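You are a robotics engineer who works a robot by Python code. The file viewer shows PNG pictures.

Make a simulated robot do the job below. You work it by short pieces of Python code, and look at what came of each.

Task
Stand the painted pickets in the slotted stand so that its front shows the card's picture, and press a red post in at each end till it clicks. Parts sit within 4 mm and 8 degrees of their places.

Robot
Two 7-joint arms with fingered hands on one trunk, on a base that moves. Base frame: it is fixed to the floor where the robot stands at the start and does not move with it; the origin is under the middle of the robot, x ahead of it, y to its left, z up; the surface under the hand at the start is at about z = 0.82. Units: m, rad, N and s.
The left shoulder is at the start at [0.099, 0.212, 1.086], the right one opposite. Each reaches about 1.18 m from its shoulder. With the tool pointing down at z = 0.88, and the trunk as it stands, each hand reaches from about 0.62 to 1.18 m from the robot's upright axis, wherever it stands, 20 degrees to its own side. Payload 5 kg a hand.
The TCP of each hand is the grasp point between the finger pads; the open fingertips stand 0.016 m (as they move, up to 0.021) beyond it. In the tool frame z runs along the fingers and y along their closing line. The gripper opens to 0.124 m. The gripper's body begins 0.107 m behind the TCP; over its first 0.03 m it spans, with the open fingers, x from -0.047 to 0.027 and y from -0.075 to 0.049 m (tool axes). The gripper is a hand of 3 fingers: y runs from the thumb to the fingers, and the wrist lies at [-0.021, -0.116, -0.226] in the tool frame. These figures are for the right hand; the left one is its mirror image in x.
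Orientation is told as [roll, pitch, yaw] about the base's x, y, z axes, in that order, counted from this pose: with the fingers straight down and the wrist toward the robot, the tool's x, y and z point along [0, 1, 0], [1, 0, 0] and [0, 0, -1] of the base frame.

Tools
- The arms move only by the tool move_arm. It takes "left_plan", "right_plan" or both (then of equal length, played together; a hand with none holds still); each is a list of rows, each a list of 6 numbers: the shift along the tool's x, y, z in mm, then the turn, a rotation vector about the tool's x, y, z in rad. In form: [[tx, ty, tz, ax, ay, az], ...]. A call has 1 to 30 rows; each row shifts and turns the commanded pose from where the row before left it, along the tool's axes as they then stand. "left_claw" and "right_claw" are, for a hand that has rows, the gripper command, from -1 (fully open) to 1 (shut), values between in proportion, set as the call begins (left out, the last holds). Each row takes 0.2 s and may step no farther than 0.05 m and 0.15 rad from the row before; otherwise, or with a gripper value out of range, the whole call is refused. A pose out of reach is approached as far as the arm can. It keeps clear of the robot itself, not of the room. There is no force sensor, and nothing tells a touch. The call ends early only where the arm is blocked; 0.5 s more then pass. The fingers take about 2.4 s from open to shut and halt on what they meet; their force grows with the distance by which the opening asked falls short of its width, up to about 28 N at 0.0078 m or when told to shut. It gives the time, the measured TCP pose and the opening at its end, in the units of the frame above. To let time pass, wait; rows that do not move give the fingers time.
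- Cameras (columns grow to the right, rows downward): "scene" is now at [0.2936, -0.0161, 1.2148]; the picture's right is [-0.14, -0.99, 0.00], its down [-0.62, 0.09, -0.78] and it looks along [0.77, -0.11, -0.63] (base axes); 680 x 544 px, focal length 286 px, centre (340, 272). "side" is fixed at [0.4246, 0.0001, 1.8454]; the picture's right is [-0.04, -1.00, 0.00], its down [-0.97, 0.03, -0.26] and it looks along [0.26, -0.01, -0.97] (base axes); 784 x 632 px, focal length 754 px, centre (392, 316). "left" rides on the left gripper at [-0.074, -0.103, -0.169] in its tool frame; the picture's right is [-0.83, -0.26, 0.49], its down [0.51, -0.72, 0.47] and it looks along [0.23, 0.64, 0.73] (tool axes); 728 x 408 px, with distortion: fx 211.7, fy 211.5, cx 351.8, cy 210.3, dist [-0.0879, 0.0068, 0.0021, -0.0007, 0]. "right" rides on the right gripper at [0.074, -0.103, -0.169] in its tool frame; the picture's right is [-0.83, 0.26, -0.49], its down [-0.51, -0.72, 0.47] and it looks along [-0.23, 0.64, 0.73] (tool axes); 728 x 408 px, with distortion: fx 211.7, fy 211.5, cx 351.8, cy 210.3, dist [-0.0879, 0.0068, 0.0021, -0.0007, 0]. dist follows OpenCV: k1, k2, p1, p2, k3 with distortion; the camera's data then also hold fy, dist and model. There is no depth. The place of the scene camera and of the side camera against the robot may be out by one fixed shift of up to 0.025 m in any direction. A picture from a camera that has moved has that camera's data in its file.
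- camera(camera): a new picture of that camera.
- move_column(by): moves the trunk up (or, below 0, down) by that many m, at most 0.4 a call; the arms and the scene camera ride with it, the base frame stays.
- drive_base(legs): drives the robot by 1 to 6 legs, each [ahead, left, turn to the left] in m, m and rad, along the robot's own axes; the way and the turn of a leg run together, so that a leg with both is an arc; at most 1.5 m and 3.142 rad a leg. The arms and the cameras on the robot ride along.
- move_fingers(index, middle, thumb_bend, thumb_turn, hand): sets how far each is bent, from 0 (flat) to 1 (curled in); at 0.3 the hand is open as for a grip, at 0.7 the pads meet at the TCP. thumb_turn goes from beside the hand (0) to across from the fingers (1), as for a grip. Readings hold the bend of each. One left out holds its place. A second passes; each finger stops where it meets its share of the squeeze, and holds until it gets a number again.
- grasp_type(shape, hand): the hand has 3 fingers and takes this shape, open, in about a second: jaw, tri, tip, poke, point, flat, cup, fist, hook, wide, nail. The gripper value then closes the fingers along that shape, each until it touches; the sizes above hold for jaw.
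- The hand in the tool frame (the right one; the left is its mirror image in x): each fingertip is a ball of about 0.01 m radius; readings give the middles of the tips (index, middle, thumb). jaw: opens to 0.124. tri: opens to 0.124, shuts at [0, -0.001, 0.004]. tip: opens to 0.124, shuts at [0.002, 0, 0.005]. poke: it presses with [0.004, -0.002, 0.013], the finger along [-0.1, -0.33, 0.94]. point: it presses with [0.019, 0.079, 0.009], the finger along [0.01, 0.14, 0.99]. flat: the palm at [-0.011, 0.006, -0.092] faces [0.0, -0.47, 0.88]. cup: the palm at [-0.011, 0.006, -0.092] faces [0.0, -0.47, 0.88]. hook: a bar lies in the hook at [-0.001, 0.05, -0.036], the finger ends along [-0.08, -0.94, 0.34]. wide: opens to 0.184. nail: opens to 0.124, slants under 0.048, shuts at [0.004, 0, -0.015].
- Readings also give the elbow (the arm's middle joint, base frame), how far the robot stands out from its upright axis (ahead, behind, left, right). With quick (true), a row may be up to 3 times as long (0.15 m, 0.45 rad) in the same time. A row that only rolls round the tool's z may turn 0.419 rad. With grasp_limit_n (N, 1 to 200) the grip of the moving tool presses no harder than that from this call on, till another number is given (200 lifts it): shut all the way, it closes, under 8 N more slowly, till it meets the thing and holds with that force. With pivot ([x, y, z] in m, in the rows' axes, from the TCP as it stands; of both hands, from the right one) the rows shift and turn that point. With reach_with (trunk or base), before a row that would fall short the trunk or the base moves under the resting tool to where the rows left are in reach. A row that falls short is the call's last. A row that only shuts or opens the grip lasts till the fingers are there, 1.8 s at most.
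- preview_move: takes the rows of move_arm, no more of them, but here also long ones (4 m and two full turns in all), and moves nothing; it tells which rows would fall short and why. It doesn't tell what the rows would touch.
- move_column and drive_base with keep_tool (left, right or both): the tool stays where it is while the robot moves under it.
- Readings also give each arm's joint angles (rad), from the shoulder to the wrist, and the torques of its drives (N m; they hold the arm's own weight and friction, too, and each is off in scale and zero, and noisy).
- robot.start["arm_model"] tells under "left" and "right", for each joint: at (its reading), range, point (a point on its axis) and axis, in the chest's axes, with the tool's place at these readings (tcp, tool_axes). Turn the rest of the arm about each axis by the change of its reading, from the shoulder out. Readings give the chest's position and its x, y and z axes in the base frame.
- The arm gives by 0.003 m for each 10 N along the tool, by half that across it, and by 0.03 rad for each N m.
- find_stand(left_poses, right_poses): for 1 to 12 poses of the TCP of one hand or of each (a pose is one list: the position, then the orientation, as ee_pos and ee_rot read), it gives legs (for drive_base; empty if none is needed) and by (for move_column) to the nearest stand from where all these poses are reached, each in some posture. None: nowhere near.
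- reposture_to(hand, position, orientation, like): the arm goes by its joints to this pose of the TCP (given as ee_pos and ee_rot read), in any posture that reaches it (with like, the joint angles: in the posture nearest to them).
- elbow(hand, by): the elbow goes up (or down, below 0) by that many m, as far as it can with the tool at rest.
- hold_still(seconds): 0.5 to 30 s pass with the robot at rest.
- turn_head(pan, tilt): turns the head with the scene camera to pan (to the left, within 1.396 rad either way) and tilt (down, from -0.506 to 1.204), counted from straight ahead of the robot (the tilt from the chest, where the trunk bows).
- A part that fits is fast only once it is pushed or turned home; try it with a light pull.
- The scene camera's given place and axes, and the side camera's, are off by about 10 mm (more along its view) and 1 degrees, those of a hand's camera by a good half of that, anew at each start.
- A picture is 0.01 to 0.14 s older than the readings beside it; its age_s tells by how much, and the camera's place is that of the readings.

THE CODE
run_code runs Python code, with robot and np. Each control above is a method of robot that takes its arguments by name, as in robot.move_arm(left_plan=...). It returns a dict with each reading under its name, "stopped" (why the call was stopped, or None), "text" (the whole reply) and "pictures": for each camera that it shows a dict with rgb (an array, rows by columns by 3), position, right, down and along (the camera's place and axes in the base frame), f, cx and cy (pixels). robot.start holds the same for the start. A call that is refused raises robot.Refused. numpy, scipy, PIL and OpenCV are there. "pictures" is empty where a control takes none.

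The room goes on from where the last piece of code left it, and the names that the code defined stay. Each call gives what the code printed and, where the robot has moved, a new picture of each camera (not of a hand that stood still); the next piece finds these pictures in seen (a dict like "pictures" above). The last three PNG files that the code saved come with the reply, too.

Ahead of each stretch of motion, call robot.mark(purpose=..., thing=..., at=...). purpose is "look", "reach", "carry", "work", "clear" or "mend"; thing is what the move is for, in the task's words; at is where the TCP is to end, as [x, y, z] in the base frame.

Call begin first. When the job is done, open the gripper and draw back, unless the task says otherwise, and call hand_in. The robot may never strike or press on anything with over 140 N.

Request:
begin()

```text
The code runs in /workdir/runs/start0.
time: 0.0
left_ee_pos: [0.6576, 0.2755, 1.1344]
left_ee_rot: [-0.001, 0.001, 0.002]
left_opening: 0.1234
left_shape: jaw
left_bend: [0.3, 0.3, 0.3, 0.97]
left_fingertips: [[-0.0091, 0.0715, 0.0035], [0.0166, 0.071, 0.0048], [-0.0001, -0.0727, 0.002]]
left_joint angles: [1.958, 0.897, -0.555, 2.082, 1.213, -2.011, 0.833]
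left_joint torques: [32.23, 5.96, 12.95, -0.69, -0.53, 0.98, 0.08]
left_elbow: [0.4079, 0.5749, 1.0405]
right_ee_pos: [0.7305, -0.3233, 1.1033]
right_ee_rot: [0.0, 0.0, 0.001]
right_opening: 0.1237
right_shape: jaw
right_bend: [0.3, 0.3, 0.3, 0.97]
right_fingertips: [[0.0088, 0.0711, 0.0038], [-0.0159, 0.0706, 0.0049], [-0.0001, -0.0718, 0.0019]]
right_joint angles: [1.957, 0.97, -0.677, 1.925, -1.974, 1.808, -2.454]
right_joint torques: [31.99, 3.49, 16.38, -0.71, -0.78, -1.06, -0.11]
right_elbow: [0.3849, -0.5944, 1.0464]
trunk travel left (down, up): [-0.275, 0.288]
robot x, y, heading: [-0.0016, 0.003, -0.002]
stands out: [0.827, 0.297, 0.671, 0.691]
chest position: [0.0832, -0.0003, 1.0983]
chest axes: [[0.8074, 0.0, -0.59], [0.0, 1.0, 0.0], [0.59, 0.0, 0.8074]]
head pan, tilt: [-0.14, 0.681]
at 0 s; pictures: scene, right, left, side
```

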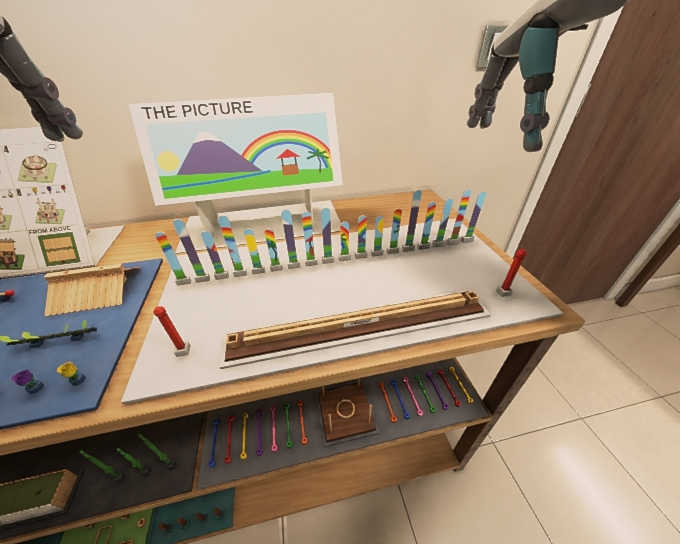

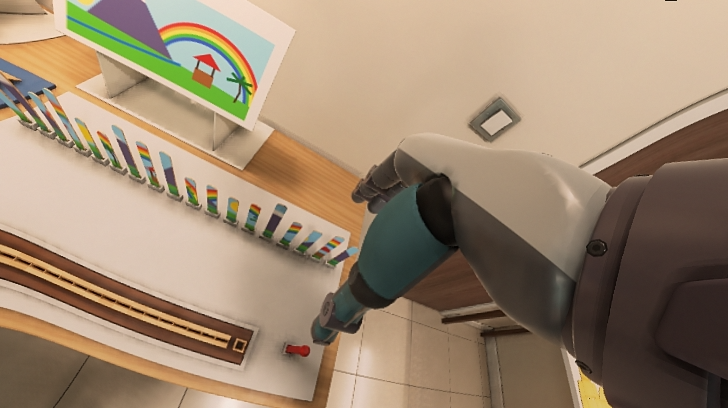

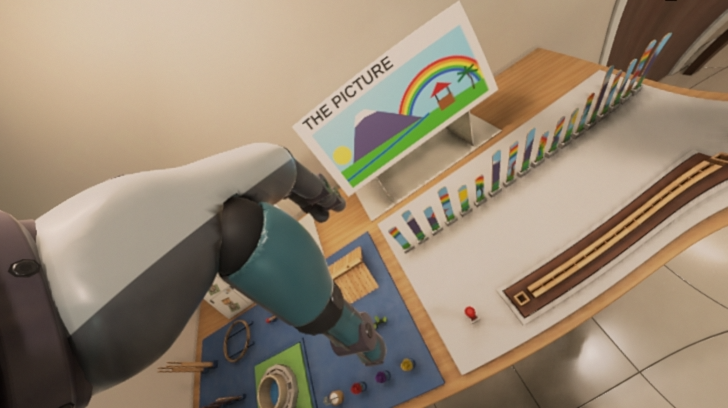

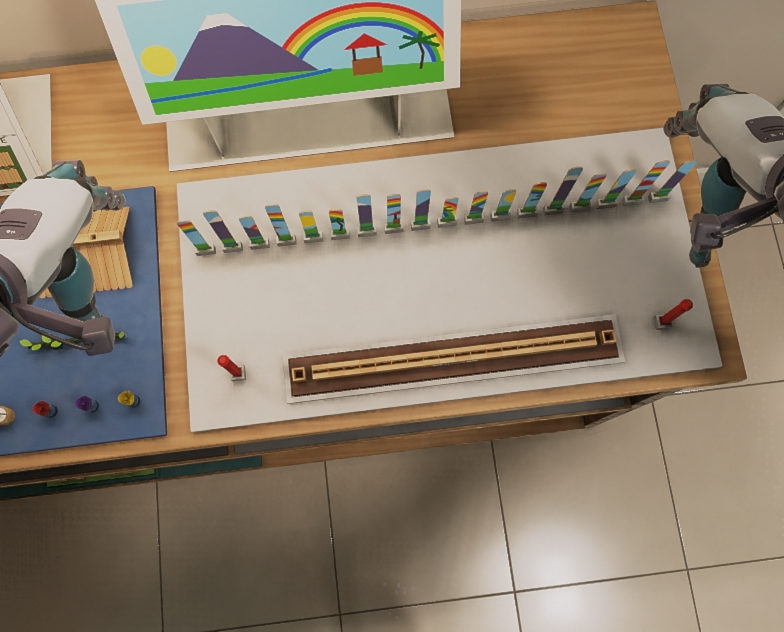

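```python
from PIL import Image
import cv2, os
print(robot.start.keys())
P=robot.start['pictures']
for k,v in P.items():
    print(k,{a:(b if a!='rgb' else b.shape) for a,b in v.items()})
print(robot.start['arm_model'])
def crop(img,x0,y0,x1,y1,s,name):
    im=Image.fromarray(img[y0:y1,x0:x1]).resize((int((x1-x0)*s),int((y1-y0)*s)),Image.BICUBIC); im.save(name)
crop(P['side']['rgb'],170,150,450,270,5,'a.png')
crop(P['side']['rgb'],430,140,710,260,5,'b.png')
crop(P['side']['rgb'],270,295,640,415,4,'c.png')
print(os.getcwd(),os.listdir('.'))
```

```text
dict_keys(['stopped', 'text', 'time', 'left_ee_pos', 'left_ee_rot', 'left_opening', 'left_shape', 'left_bend', 'left_fingertips', 'left_joint angles', 'left_joint torques', 'left_elbow', 'right_ee_pos', 'right_ee_rot', 'right_opening', 'right_shape', 'right_bend', 'right_fingertips', 'right_joint angles', 'right_joint torques', 'right_elbow', 'trunk travel left (down, up)', 'robot x, y, heading', 'stands out', 'chest position', 'chest axes', 'head pan, tilt', 'pictures', 'arm_model'])
scene {'position': array([ 0.2936, -0.0161,  1.2148]), 'right': array([-0.1383, -0.9904,  0.    ]), 'down': array([-0.6232,  0.087 , -0.7772]), 'along': array([ 0.7697, -0.1075, -0.6293]), 'f': 286.5, 'cx': 340.0, 'cy': 272.0, 'age_s': 0.107, 'rgb': (544, 680, 3)}
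right {'position': array([ 0.6269, -0.2493,  1.2728]), 'right': array([ 0.2607, -0.8309,  0.4917]), 'down': array([-0.7211, -0.5062, -0.473 ]), 'along': array([ 0.6419, -0.2313, -0.7311]), 'f': 211.7, 'cx': 351.8, 'cy': 210.3, 'fy': 211.5, 'dist': array([-0.0879,  0.0068,  0.0021, -0.0007,  0.    ]), 'model': 'radial', 'age_s': 0.121, 'rgb': (408, 728, 3)}
left {'position': array([0.5551, 0.2015, 1.303 ]), 'right': array([-0.2611, -0.83  , -0.4928]), 'down': array([-0.7202,  0.5075, -0.4731]), 'along': array([ 0.6427,  0.2314, -0.7303]), 'f': 211.7, 'cx': 351.8, 'cy': 210.3, 'fy': 211.5, 'dist': array([-0.0879,  0.0068,  0.0021, -0.0007,  0.    ]), 'model': 'radial', 'age_s': 0.128, 'rgb': (408, 728, 3)}
side {'position': array([4.2460e-01, 1.0000e-04, 1.8454e+00]), 'right': array([-0.0356, -0.9994,  0.    ]), 'down': array([-0.9654,  0.0343, -0.2585]), 'along': array([ 0.2583, -0.0092, -0.966 ]), 'f': 754.2, 'cx': 392.0, 'cy': 316.0, 'age_s': 0.12, 'rgb': (632, 784, 3)}
{'left': {'at': [1.95774, 0.89745, -0.55449, 2.0827, 1.21318, -2.0101, 0.83217], 'range': [[-1.15192, 2.96706], [-0.40143, 2.56563], [-2.56563, 2.56563], [0.03491, 2.51327], [-2.86234, 2.86234], [-2.00713, 2.00713], [-3.00197, 3.00197]], 'point': [[0.02, 0.1279, 0.0], [0.02, 0.2117, 0.0], [0.1029, 0.3239, 0.0338], [0.2985, 0.5739, 0.1465], [0.285, 0.498, 0.2702], [0.2158, 0.2971, 0.4824], [0.2685, 0.2971, 0.4664]], 'axis': [[0.0, -1.0, 0.0], [-0.3774, 0.0, 0.926], [-0.5775, -0.7817, -0.2354], [0.8141, -0.5303, -0.2367], [0.2304, 0.6692, -0.7065], [-0.2142, -0.6733, -0.7076], [-0.9571, 0.0, 0.2897]], 'slides': [False, False, False, False, False, False, False], 'tcp': [0.4424, 0.2757, 0.3686], 'tool_axes': [[0.0, 1.0, 0.0], [0.8074, 0.0, 0.59], [0.59, 0.0, -0.8074]]}, 'right': {'at': [1.95721, 0.97093, -0.67719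, 1.92475, -1.97379, 1.80799, -2.45323], 'range': [[-1.15192, 2.96706], [-0.40143, 2.56563], [-2.56563, 2.56563], [0.03491, 2.51327], [-2.86234, 2.86234], [-2.00713, 2.00713], [-3.00197, 3.00197]], 'point': [[0.02, -0.128, 0.0], [0.02, -0.2117, 0.0], [0.095, -0.3302, 0.0305], [0.2768, -0.5939, 0.1347], [0.2957, -0.53, 0.2644], [0.2935, -0.3444, 0.5005], [0.3461, -0.3444, 0.4846]], 'axis': [[0.0, -1.0, 0.0], [0.3769, 0.0, -0.9262], [0.5229, -0.8254, 0.2128], [-0.832, -0.44, 0.338], [-0.0074, 0.6179, 0.7862], [-0.184, 0.772, -0.6085], [0.9571, -0.0002, -0.2896]], 'slides': [False, False, False, False, False, False, False], 'tcp': [0.52, -0.3231, 0.3867], 'tool_axes': [[0.0001, 1.0, -0.0005], [0.8073, 0.0002, 0.5901], [0.5901, -0.0004, -0.8073]]}}
/workdir/runs/start0 ['now.json', '.link', '.new', 'a.png', '.mark', 'c.png', '.shown', 'printed.txt', 'pics', 'b.png']
at 0 s; pictures: a.png, b.png, c.png
```

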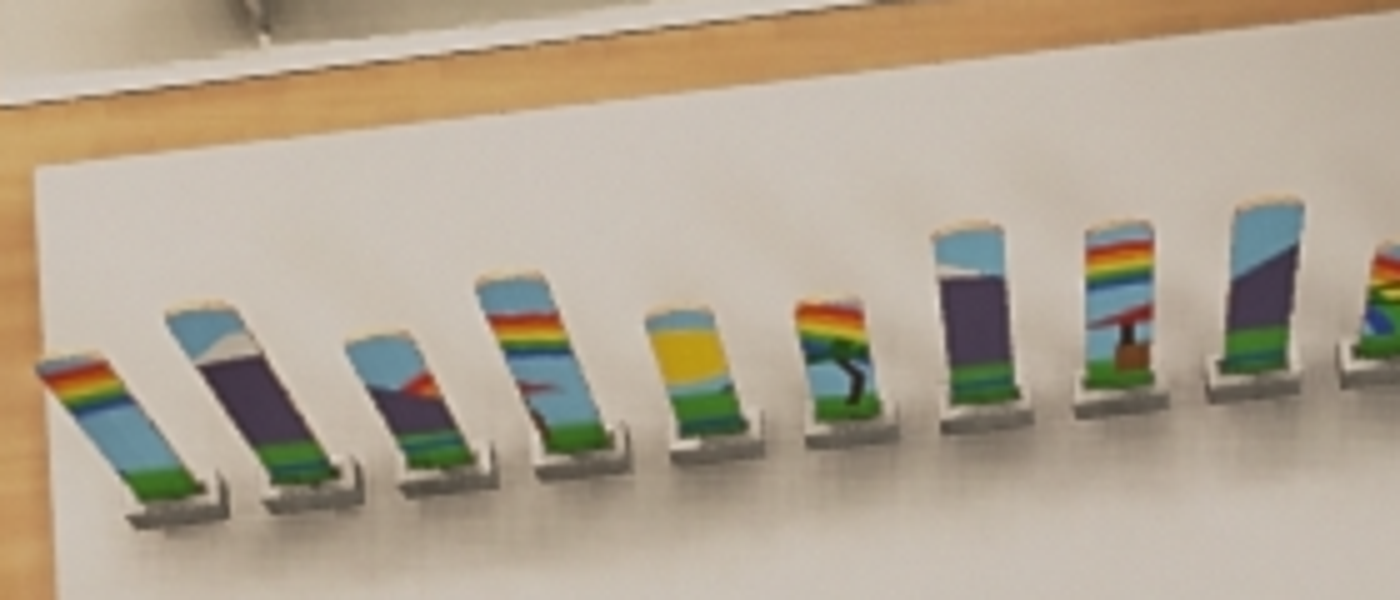

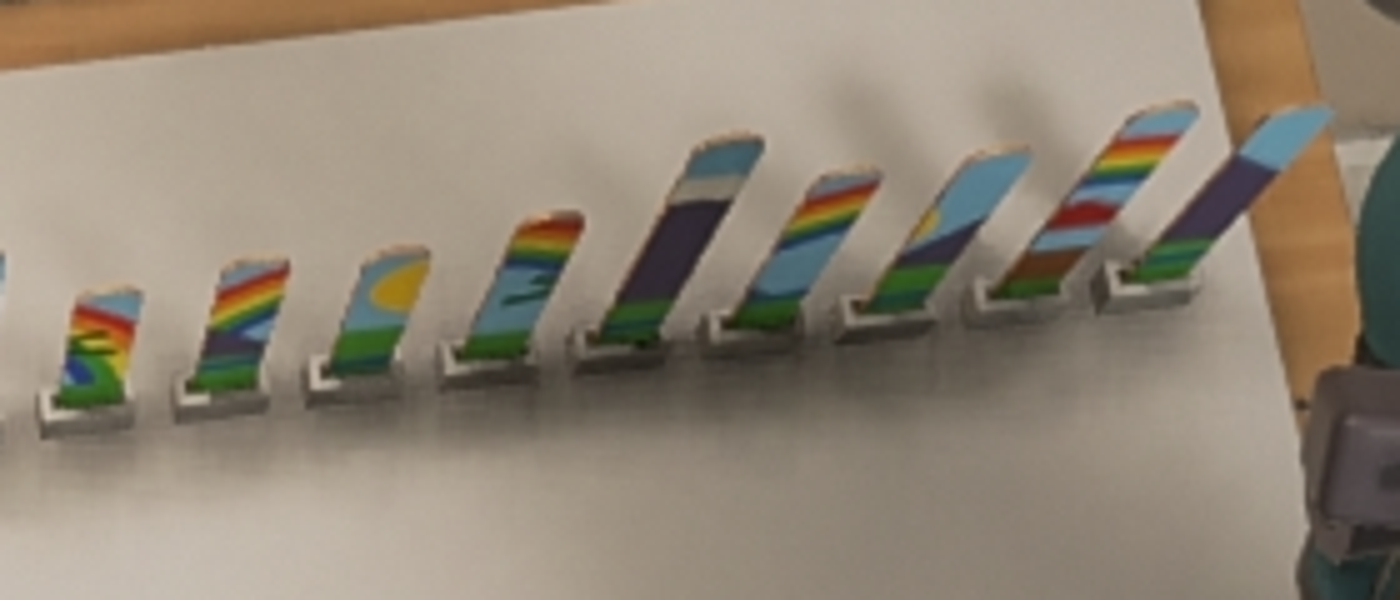

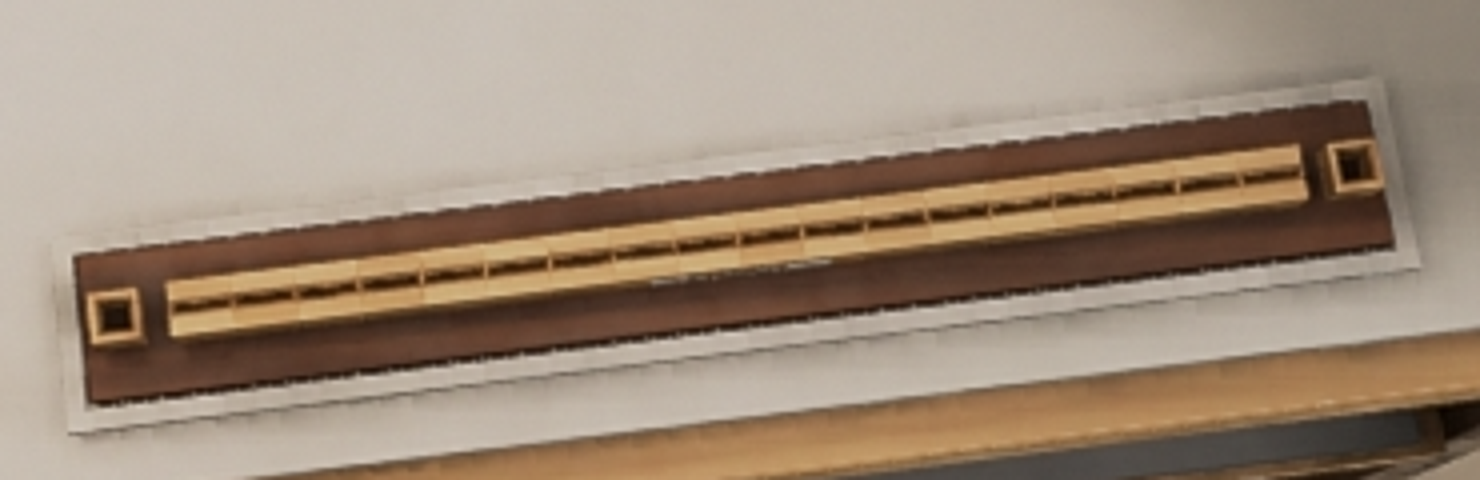

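```python
crop(P['scene']['rgb'],125,85,355,215,6,'a.png')
crop(P['scene']['rgb'],145,180,500,295,4.4,'b.png')
crop(P['scene']['rgb'],140,240,540,380,4,'c.png')
```

```text
at 0 s; pictures: a.png, b.png, c.png
```

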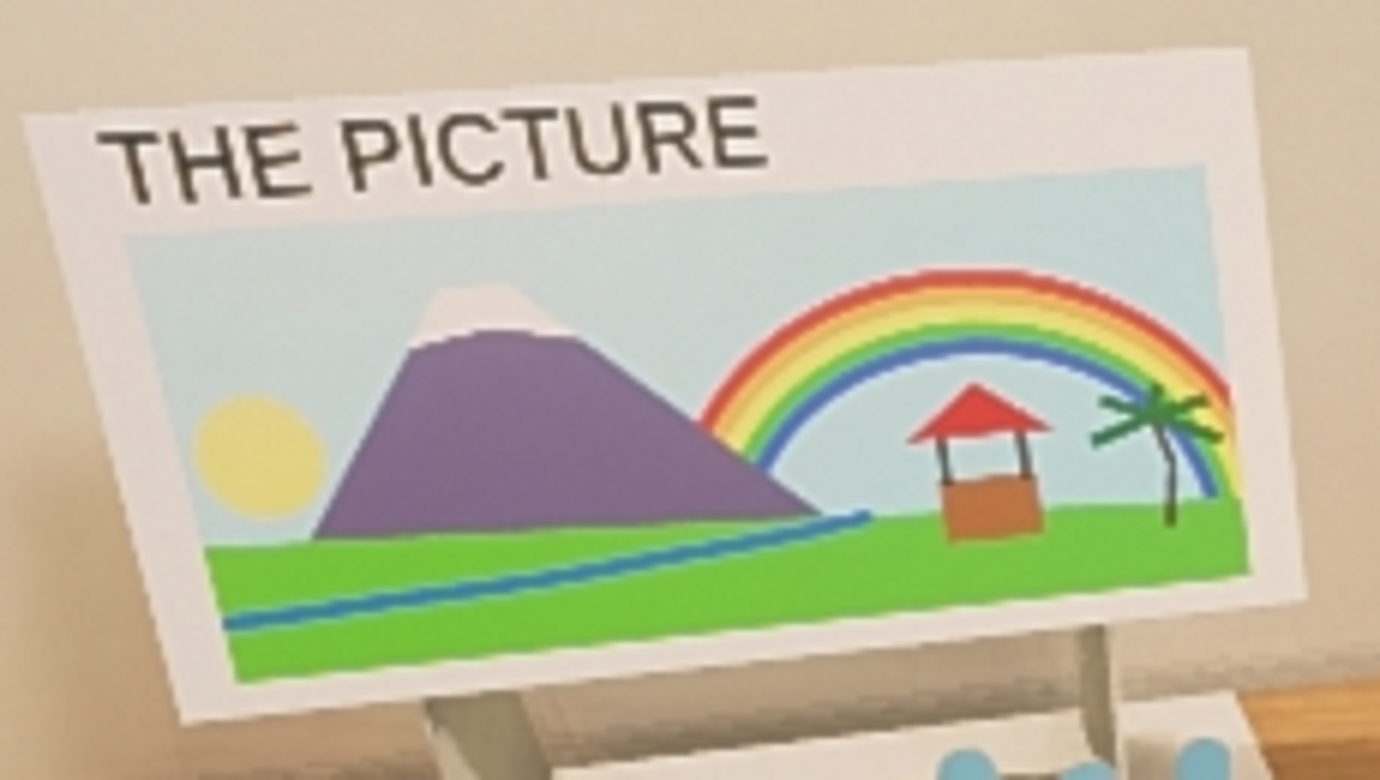

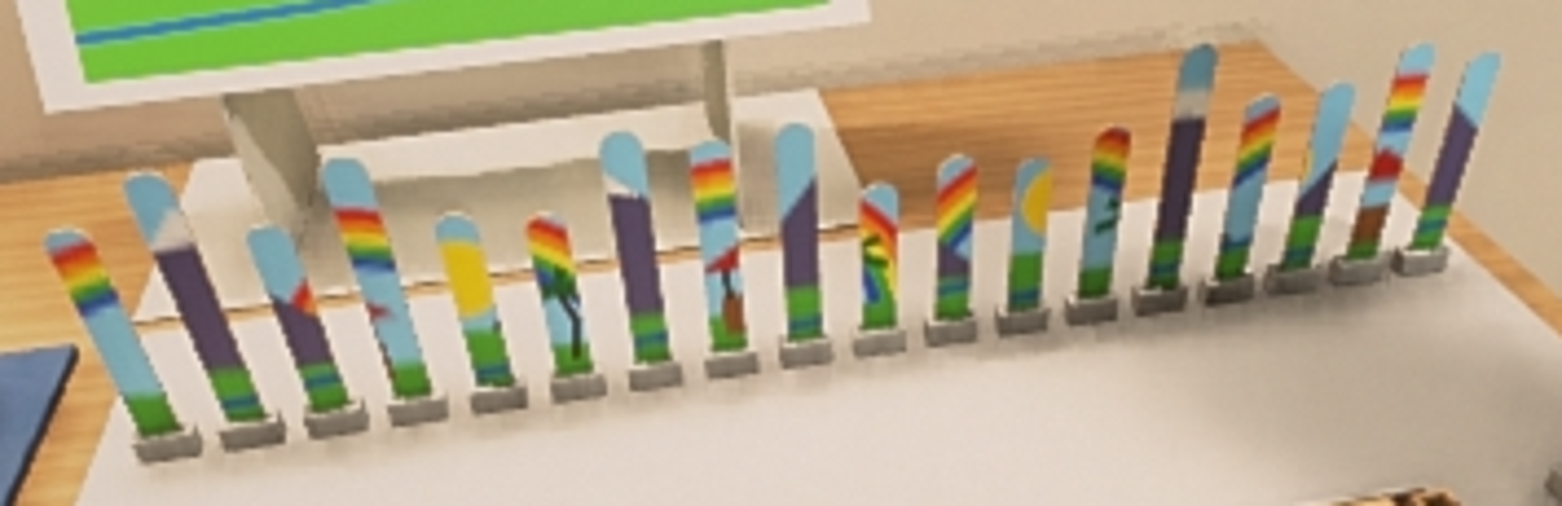

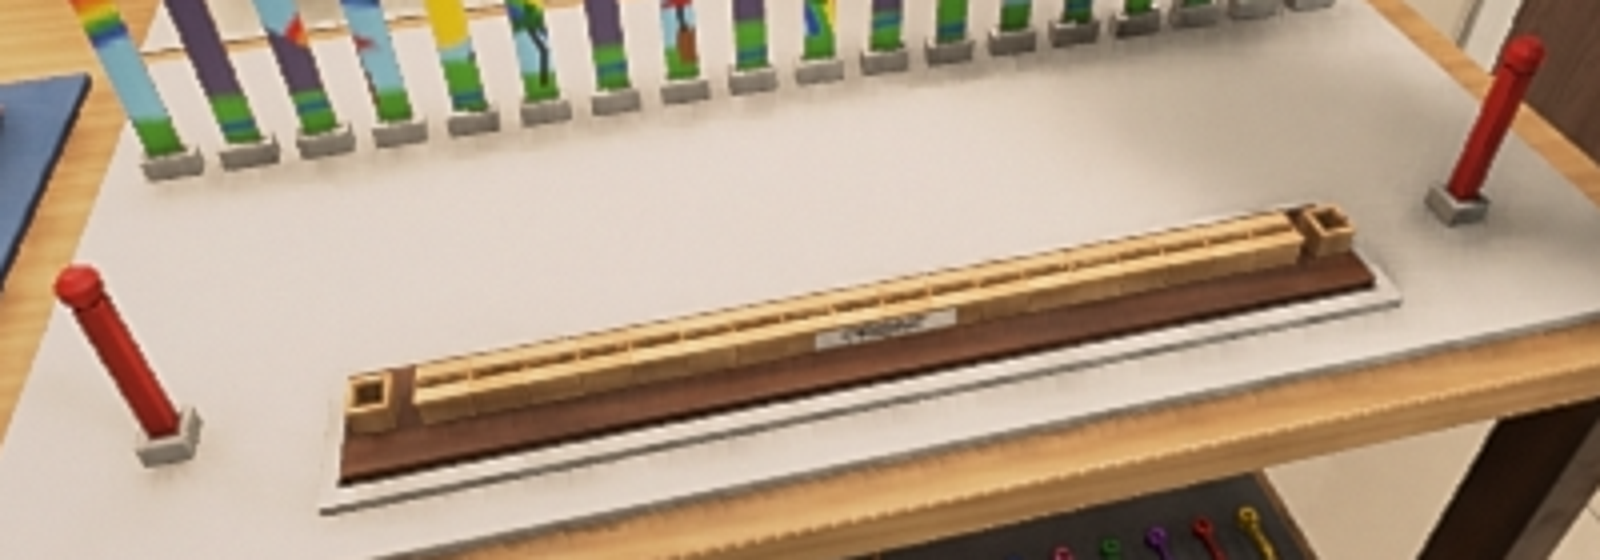

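```python
crop(P['side']['rgb'],95,0,475,130,4,'a.png')
crop(P['right']['rgb'],0,50,370,380,4,'b.png')
crop(P['left']['rgb'],370,20,728,340,4,'c.png')
```

```text
at 0 s; pictures: a.png, b.png, c.png
```

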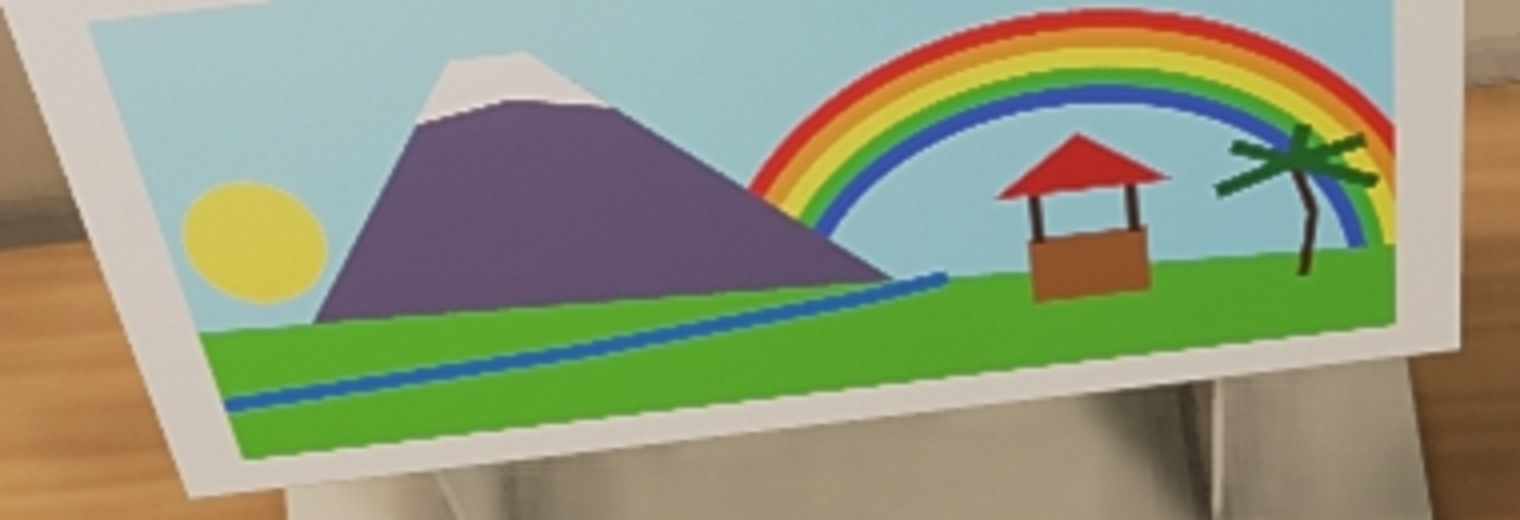

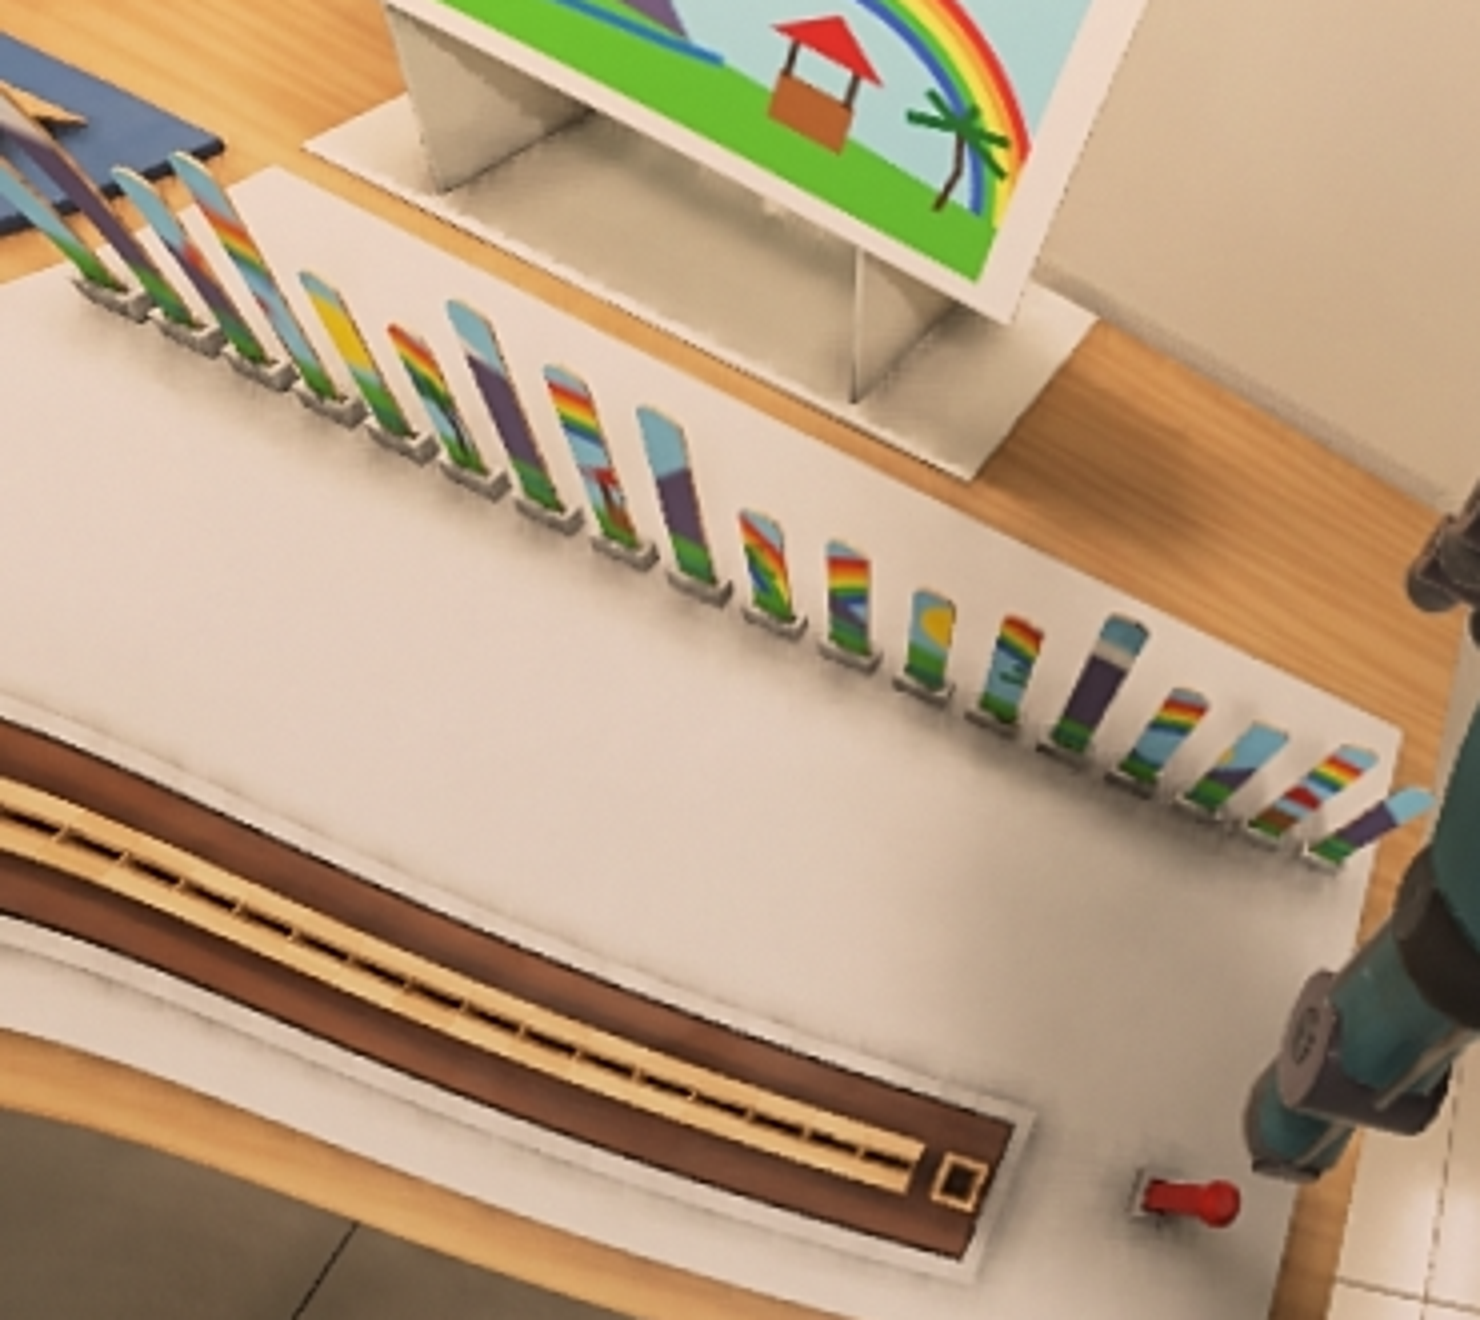

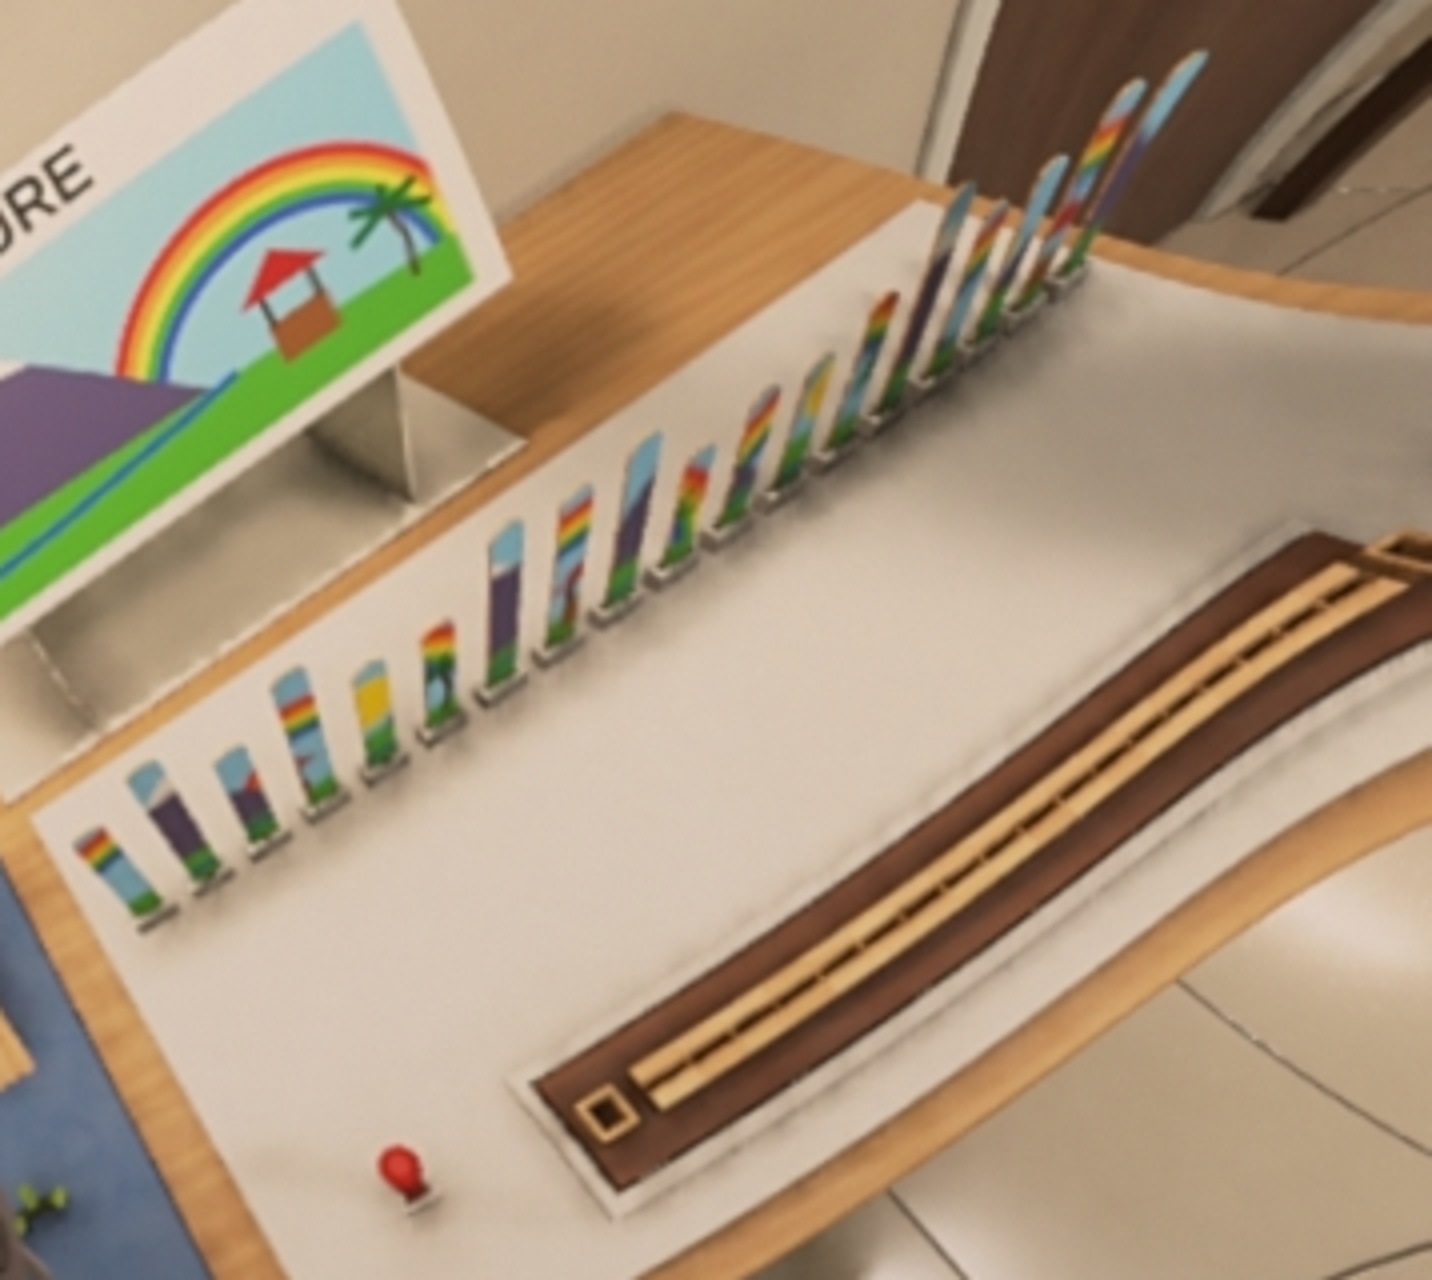

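```python
from scipy.spatial.transform import Rotation as Rot
from scipy.optimize import least_squares
np.set_printoptions(precision=4,suppress=True,linewidth=160)
def camR(c): 
    R=np.array([c['right'],c['down'],c['along']],float).T
    u,s,vt=np.linalg.svd(R); return u@vt
def proj(c,X,corr=np.zeros(6)):
    X=np.atleast_2d(X)
    R=camR(c); p=np.array(c['position'])+R@corr[:3]; R=R@Rot.from_rotvec(corr[3:6]).as_matrix()
    q=(X-p)@R; x=q[:,0]/q[:,2]; y=q[:,1]/q[:,2]
    if 'dist' in c:
        k1,k2,p1,p2,k3=c['dist']; r2=x*x+y*y; d=1+k1*r2+k2*r2*r2+k3*r2**3
        x,y=x*d+2*p1*x*y+p2*(r2+2*x*x), y*d+p1*(r2+2*y*y)+2*p2*x*y
        return np.c_[c['f']*x+c['cx'],c['fy']*y+c['cy']]
    return np.c_[c['f']*x+c['cx'],c['f']*y+c['cy']]
def cc(x0,y0,s,d): return {k:(x0+v[0]/s,y0+v[1]/s) for k,v in d.items()}
obs={'side':{},'scene':{},'left':{},'right':{}}
obs['side'].update(cc(270,295,4,dict(bFL=(75,256),bNL=(88,405),bFR=(1366,100),bNR=(1394,248),sL=(115,316),sR=(1354,166),rFL=(168,282),rNL=(171,335),rFR=(1300,146),rNR=(1307,198))))
obs['scene'].update(cc(140,240,4,dict(sL=(370,391),sR=(1327,218),bNL=(340,482),bNR=(1374,283),rFL=(417,367),rFR=(1283,212),rNR=(1303,237),pL=(78,285),pR=(1524,55))))
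obs['right'].update(cc(0,50,4,dict(sR=(960,1181),rFR=(925,1145),rNR=(908,1193),bFR=(1014,1124),bNR=(964,1259),pR=(1220,1203),mFL=(276,166),mFR=(1400,733),cBR=(977,283),roof=(838,14),kFL=(304,147),kFR=(972,480))))
obs['left'].update(cc(370,20,4,dict(sL=(606,1113),rFL=(632,1072),rNL=(660,1108),bFL=(533,1082),bNL=(620,1192),pL=(399,1166),mFL=(31,818),mFR=(920,199),cBR=(474,280),cTR=(360,19),roof=(270,249),kFR=(528,441),kFL=(6,803),bFR=(1312,531))))
obs['side'].update(cc(170,150,5,dict(mFL=(35,167),t0=(72,355),t1=(196,305),t2=(378,334),t3=(508,274),t4=(678,310),t5=(828,299),t6=(968,224),t7=(1119,222),t8=(1270,199))))
obs['side'].update(cc(430,140,5,dict(t9=(112,288),t10=(257,259),t11=(399,248),t12=(555,212),t13=(733,134),t14=(852,169),t15=(1003,148),t16=(1168,103),t17=(1305,106))))
obs['side'].update(cc(95,0,4,dict(cBL=(244,460),cBR=(1395,323),cTL=(88,22),roof=(1078,133))))
obs['side'].update(dict(pL=(224.5,360.5),pR=(686.5,304.5)))
obs['scene'].update(cc(125,85,6,dict(cBL=(237,684),cBR=(1251,573),cTL=(124,235),cTR=(1205,164),roof=(975,382))))
tp=[(66,229),(146,171),(268,225),(343,157),(456,213),(546,213),(621,131),(711,141),(795,123),(879,183),(957,154),(1035,158),(1115,126),(1201,43),(1265,95),(1340,83),(1420,43),(1487,53)]
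obs['scene'].update(cc(145,180,4.4,{f't{i}':v for i,v in enumerate(tp)}))
obs['right'].update(cc(0,50,4,dict(t2=(120,169),t3=(180,153),t4=(314,272),t5=(402,325),t6=(462,300),t7=(563,366),t8=(655,406),t9=(760,511),t10=(848,541),t11=(937,590),t12=(1025,617),t13=(1129,616),t14=(1192,690),t15=(1272,723),t16=(1362,747),t17=(1422,791))))
obs['left'].update(cc(370,20,4,dict(t0=(89,830),t1=(143,763),t2=(230,748),t3=(287,668),t4=(369,661),t5=(438,622),t6=(509,521),t7=(579,486),t8=(650,434),t9=(707,447),t10=(772,387),t11=(826,354),t12=(891,292),t13=(968,182),t15=(1060,155),t16=(1137,80),t17=(1200,52))))
cams=['side','scene','left','right']
names=[n for n in sorted(set(sum([list(o) for o in obs.values()],[]))) if sum(n in obs[c] for c in cams)>=2]
def res(x):
    r=[];X=x[24:].reshape(-1,3)
    for i,c in enumerate(cams):
        co=x[6*i:6*i+6]; idx=[j for j,n in enumerate(names) if n in obs[c]]
        r.append(((proj(P[c],X[idx],co)-np.array([obs[c][names[j]] for j in idx]))/0.5).ravel())
        sp,sr=(0.015,0.012) if i<2 else (0.004,0.007)
        r.append(co[:3]/sp); r.append(co[3:]/sr)
    return np.concatenate(r)
x0=np.r_[np.zeros(24),np.tile([0.75,0,0.85],len(names))]
s=least_squares(res,x0,loss='soft_l1')
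corr={c:s.x[6*i:6*i+6] for i,c in enumerate(cams)};print(corr)
PT=dict(zip(names,s.x[24:].reshape(-1,3)))
for n in names: print(n,PT[n],[ (c,np.round(proj(P[c],PT[n],corr[c])[0]-obs[c][n],1).tolist()) for c in cams if n in obs[c]])
```

```text
{'side': array([ 0.0033,  0.0116,  0.0059, -0.0096, -0.008 ,  0.0007]), 'scene': array([-0.0005, -0.0055, -0.0069, -0.0039, -0.0185,  0.0089]), 'left': array([-0.0014, -0.0017,  0.0059, -0.001 , -0.0054, -0.0021]), 'right': array([ 0.0005,  0.0025, -0.003 , -0.0018,  0.0126, -0.0049])}
bFL [0.6153 0.136  0.8479] [('side', [0.0, -0.2]), ('left', [0.0, 0.2])]
bFR [ 0.6537 -0.3     0.8462] [('side', [-0.0, -0.1]), ('left', [0.1, 0.2]), ('right', [0.0, -0.1])]
bNL [0.5645 0.1315 0.8489] [('side', [0.0, 0.2]), ('scene', [-0.0, -0.1]), ('left', [-0.1, -0.1])]
bNR [ 0.6026 -0.3035  0.8486] [('side', [0.2, -0.4]), ('scene', [0.6, 0.3]), ('right', [-1.1, -0.2])]
cBL [0.9197 0.292  0.9598] [('side', [-0.1, 0.0]), ('scene', [0.1, -0.0])]
cBR [ 0.9547 -0.0818  0.9604] [('side', [-0.1, -0.1]), ('scene', [0.1, 0.4]), ('left', [0.4, 0.0]), ('right', [-0.0, -0.2])]
cTL [0.9825 0.2972 1.0947] [('side', [0.0, -0.0]), ('scene', [-0.0, 0.0])]
cTR [ 1.016  -0.0754  1.0947] [('scene', [-0.1, 0.1]), ('left', [-0.0, -0.1])]
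kFL [0.9066 0.3124 0.8263] [('left', [0.1, 0.2]), ('right', [0.1, -0.2])]
kFR [ 0.9437 -0.1055  0.8302] [('left', [-0.1, -0.2]), ('right', [-0.1, 0.2])]
mFL [0.8825 0.2996 0.832 ] [('side', [0.1, -0.1]), ('left', [-0.2, -0.1]), ('right', [-0.1, 0.2])]
mFR [ 0.9414 -0.4136  0.8357] [('left', [0.3, 0.4]), ('right', [0.2, -0.5])]
pL [0.5989 0.204  0.9321] [('side', [-1.0, 0.1]), ('scene', [0.5, -0.1]), ('left', [0.2, 0.0])]
pR [ 0.6488 -0.3691  0.932 ] [('side', [0.0, 0.3]), ('scene', [-0.0, -0.1]), ('right', [0.1, -0.2])]
rFL [0.601  0.1033 0.8669] [('side', [-0.2, 0.4]), ('scene', [0.2, -0.1]), ('left', [-0.1, -0.4])]
rFR [ 0.6335 -0.2702  0.8678] [('side', [0.0, 0.0]), ('scene', [-0.1, -0.0]), ('right', [0.0, 0.0])]
rNL [0.5845 0.1024 0.864 ] [('side', [0.0, -0.0]), ('left', [0.0, 0.0])]
rNR [ 0.6165 -0.2715  0.8678] [('side', [0.6, -0.4]), ('scene', [0.1, 0.4]), ('right', [-1.0, -0.2])]
roof [0.9778 0.0179 1.0335] [('side', [-0.2, 0.2]), ('scene', [-0.0, -0.3]), ('left', [-0.1, 0.0]), ('right', [0.4, 0.1])]
sL [0.5913 0.1206 0.8662] [('side', [-0.2, -0.3]), ('scene', [-0.2, 0.4]), ('left', [0.4, -0.3])]
sR [ 0.6267 -0.2877  0.8675] [('side', [0.3, -0.3]), ('scene', [0.1, 0.2]), ('right', [-0.5, -0.0])]
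t0 [0.7708 0.2497 0.962 ] [('side', [-0.2, 0.1]), ('scene', [0.3, -0.1]), ('left', [-0.1, -0.0])]
t1 [0.7742 0.213  0.983 ] [('side', [0.6, 0.0]), ('scene', [-0.2, -0.0]), ('left', [-0.4, 0.1])]
t10 [ 0.8037 -0.1234  0.945 ] [('side', [0.2, -0.1]), ('scene', [0.2, 0.3]), ('left', [-0.3, -0.2]), ('right', [-0.6, 0.0])]
t11 [ 0.8083 -0.161   0.9379] [('side', [0.3, -0.1]), ('scene', [-0.1, -0.0]), ('left', [-0.2, -0.1]), ('right', [-0.3, 0.2])]
t12 [ 0.8109 -0.1987  0.9503] [('side', [-0.0, 0.2]), ('scene', [-0.2, -0.2]), ('left', [-0.2, -0.3]), ('right', [0.1, 0.3])]
t13 [ 0.8136 -0.2356  0.9866] [('side', [-0.2, 0.3]), ('scene', [-0.1, -0.0]), ('left', [-0.1, -0.2]), ('right', [0.4, 0.1])]
t14 [ 0.8169 -0.2729  0.9568] [('side', [-0.2, 0.2]), ('scene', [-0.0, -0.1]), ('right', [0.4, -0.0])]
t15 [ 0.8201 -0.3105  0.9596] [('side', [-0.2, 0.1]), ('scene', [-0.1, -0.6]), ('left', [-0.0, 0.2]), ('right', [0.6, 0.3])]
t16 [ 0.8237 -0.3479  0.9742] [('side', [0.0, 0.3]), ('scene', [-0.2, -0.1]), ('left', [0.0, 0.1]), ('right', [0.5, -0.2])]
t17 [ 0.8264 -0.3859  0.9646] [('side', [-0.1, 0.1]), ('scene', [-0.2, 0.2]), ('left', [0.3, 0.3]), ('right', [0.8, -0.5])]
t2 [0.7771 0.1754 0.9532] [('side', [-0.0, 0.1]), ('scene', [-0.1, -0.3]), ('left', [0.0, 0.1]), ('right', [0.1, 0.0])]
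t3 [0.7809 0.1385 0.9798] [('side', [-0.0, -0.0]), ('scene', [-0.1, -0.3]), ('left', [0.2, 0.3]), ('right', [0.1, 0.0])]
t4 [0.7851 0.1007 0.946 ] [('side', [0.2, -0.9]), ('scene', [-0.1, 0.3]), ('left', [0.1, 0.1]), ('right', [-0.3, 0.0])]
t5 [0.7883 0.0634 0.9407] [('side', [-0.1, -0.4]), ('scene', [-0.1, 0.3]), ('left', [0.3, -0.1]), ('right', [-0.1, 0.1])]
t6 [0.7911 0.0258 0.9767] [('side', [0.1, 0.1]), ('scene', [-0.0, -0.2]), ('left', [-0.0, 0.2]), ('right', [0.1, 0.0])]
t7 [ 0.7947 -0.0115  0.9671] [('side', [0.2, -0.1]), ('scene', [-0.1, -0.3]), ('left', [-0.0, 0.4]), ('right', [-0.1, 0.1])]
t8 [ 0.7974 -0.0488  0.9709] [('side', [-0.1, 0.1]), ('scene', [-0.1, -0.2]), ('left', [-0.2, -0.2]), ('right', [0.0, 0.3])]
t9 [ 0.801  -0.0867  0.9352] [('side', [0.0, 0.1]), ('scene', [0.2, 0.1]), ('left', [-0.4, -0.5]), ('right', [-0.2, 0.2])]
at 0 s; pictures: none, as the robot has not moved
```

```python
T=np.array([PT[f't{i}'] for i in range(18)])
A=np.polyfit(np.arange(18),T[:,:2],1);print(A,np.linalg.norm(A[0]),np.arctan2(A[0,0],-A[0,1]))
d=PT['sR']-PT['sL'];print(np.linalg.norm(d),np.arctan2(d[0],-d[1]))
def rect(c,co,o,ex,ey,w,h,res):
    # o top-left, ex right, ey down
    u,v=np.meshgrid((np.arange(int(w/res))+.5)*res,(np.arange(int(h/res))+.5)*res)
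    X=o+u[...,None]*ex+v[...,None]*ey
    p=proj(c,X.reshape(-1,3),co).reshape(u.shape+(2,)).astype(np.float32)-0.5
    return cv2.remap(c['rgb'],p[...,0],p[...,1],cv2.INTER_CUBIC)
er=np.r_[A[0]/np.linalg.norm(A[0]),0]
order=[11,4,15,8,1,13,6,17,2,10,14,7,16,3,0,12,5,9]
rows=[]
for cn in ['scene','side']:
    rows.append(np.hstack([rect(P[cn],corr[cn],np.r_[A[1]+A[0]*i,0.992]-er*0.0104,er,np.array([0,0,-1.]),0.0208,0.16,0.0208/70-1e-9) for i in order]))
ex=PT['cBR']-PT['cBL'];ey=PT['cBL']-PT['cTL']
card=rect(P['scene'],corr['scene'],PT['cTL'],ex/np.linalg.norm(ex),ey/np.linalg.norm(ey),np.linalg.norm(ex),np.linalg.norm(ey),np.linalg.norm(ex)/1260-1e-9).copy()
print(np.linalg.norm(ex),np.linalg.norm(ey))
card[:,::70]=0
Image.fromarray(np.vstack([card[:,:1260]]+rows)).save('a.png')
```

```text
[[ 0.0033 -0.0374]
 [ 0.7713  0.2502]] 0.037531332948169634 0.08734729063402266
0.40986805262291 0.08627755903997891
0.37543692655568445 0.14889123081857786
at 0 s; pictures: a.png
```

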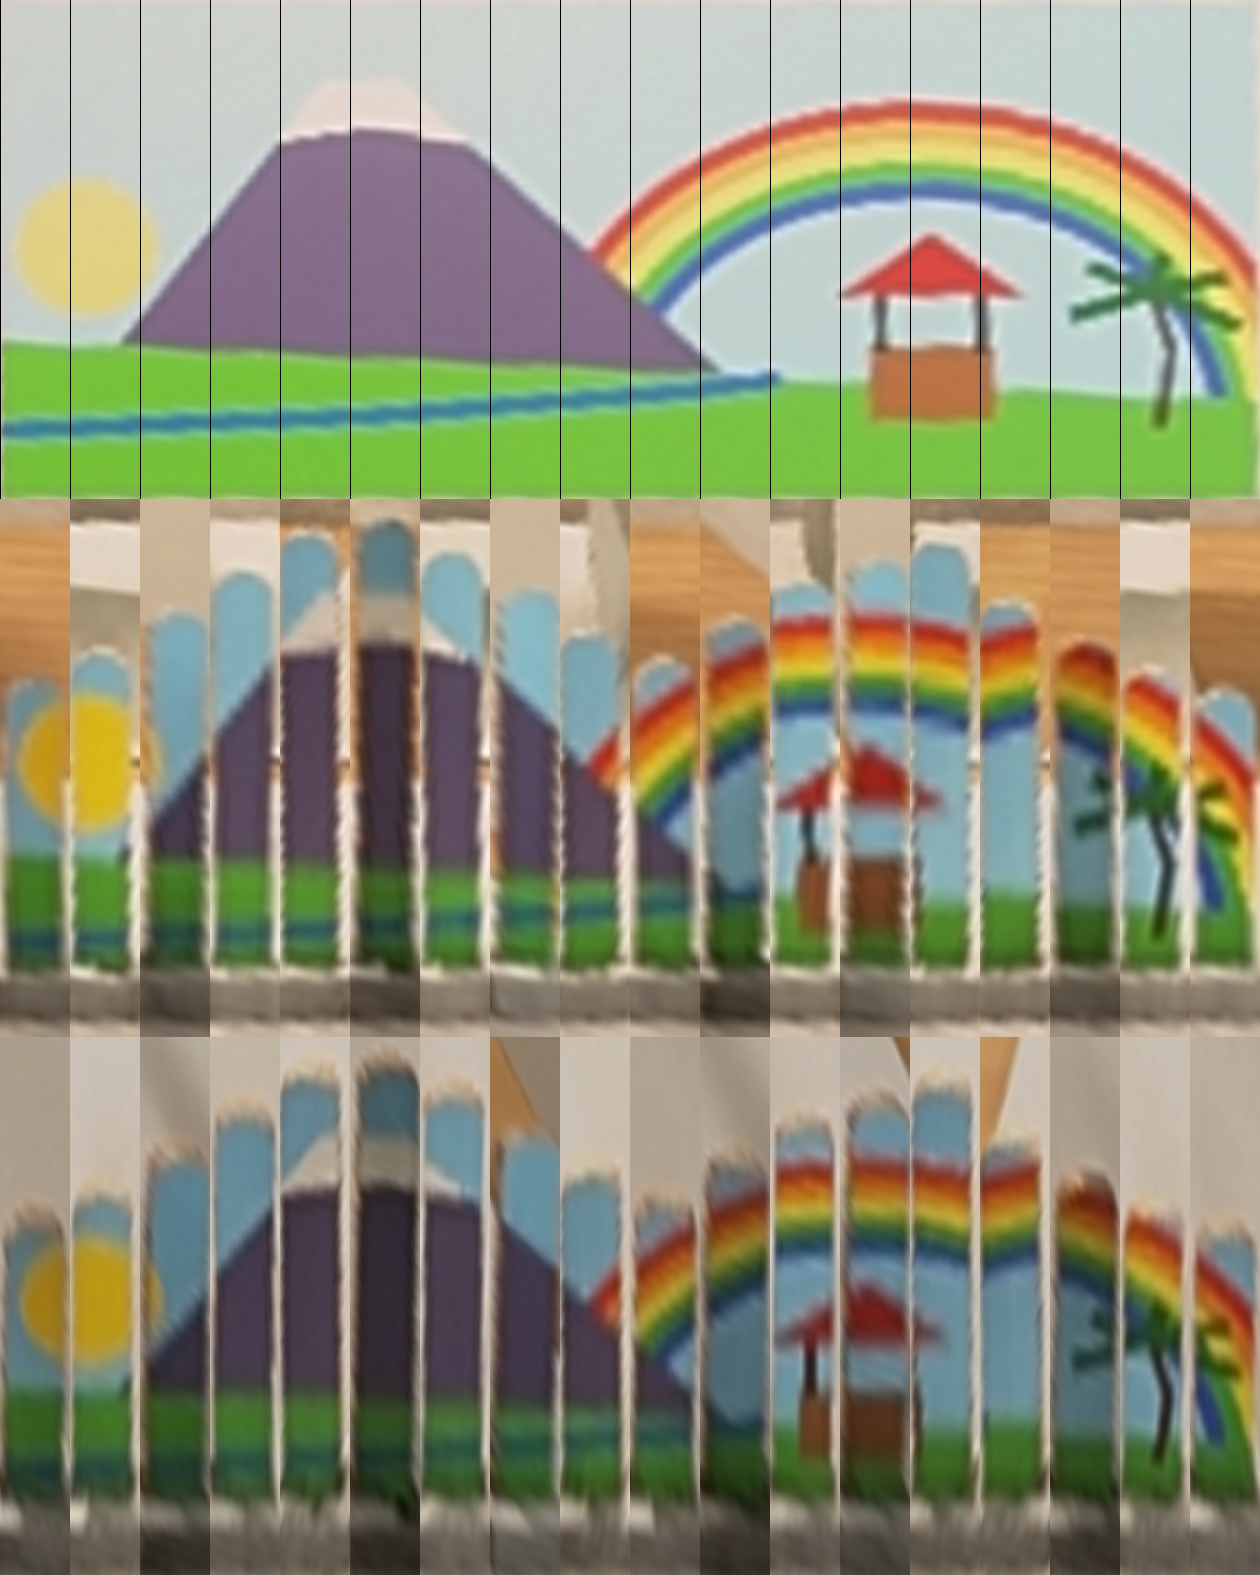

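```python
order=[11,4,15,8,1,13,6,17,2,10,14,0,7,16,3,12,5,9]
rows=[]
for cn in ['scene']:
    rows.append(np.hstack([rect(P[cn],corr[cn],np.r_[A[1]+A[0]*i,0.992]-er*0.0104,er,np.array([0,0,-1.]),0.0208,0.16,0.0208/70-1e-9) for i in order]))
Image.fromarray(np.vstack([card[:,:1260]]+rows)).save('a.png')
crop(P['side']['rgb'],280,350,380,410,14,'b.png')
crop(P['scene']['rgb'],440,230,540,330,12,'c.png')
```

```text
at 0 s; pictures: a.png, b.png, c.png
```

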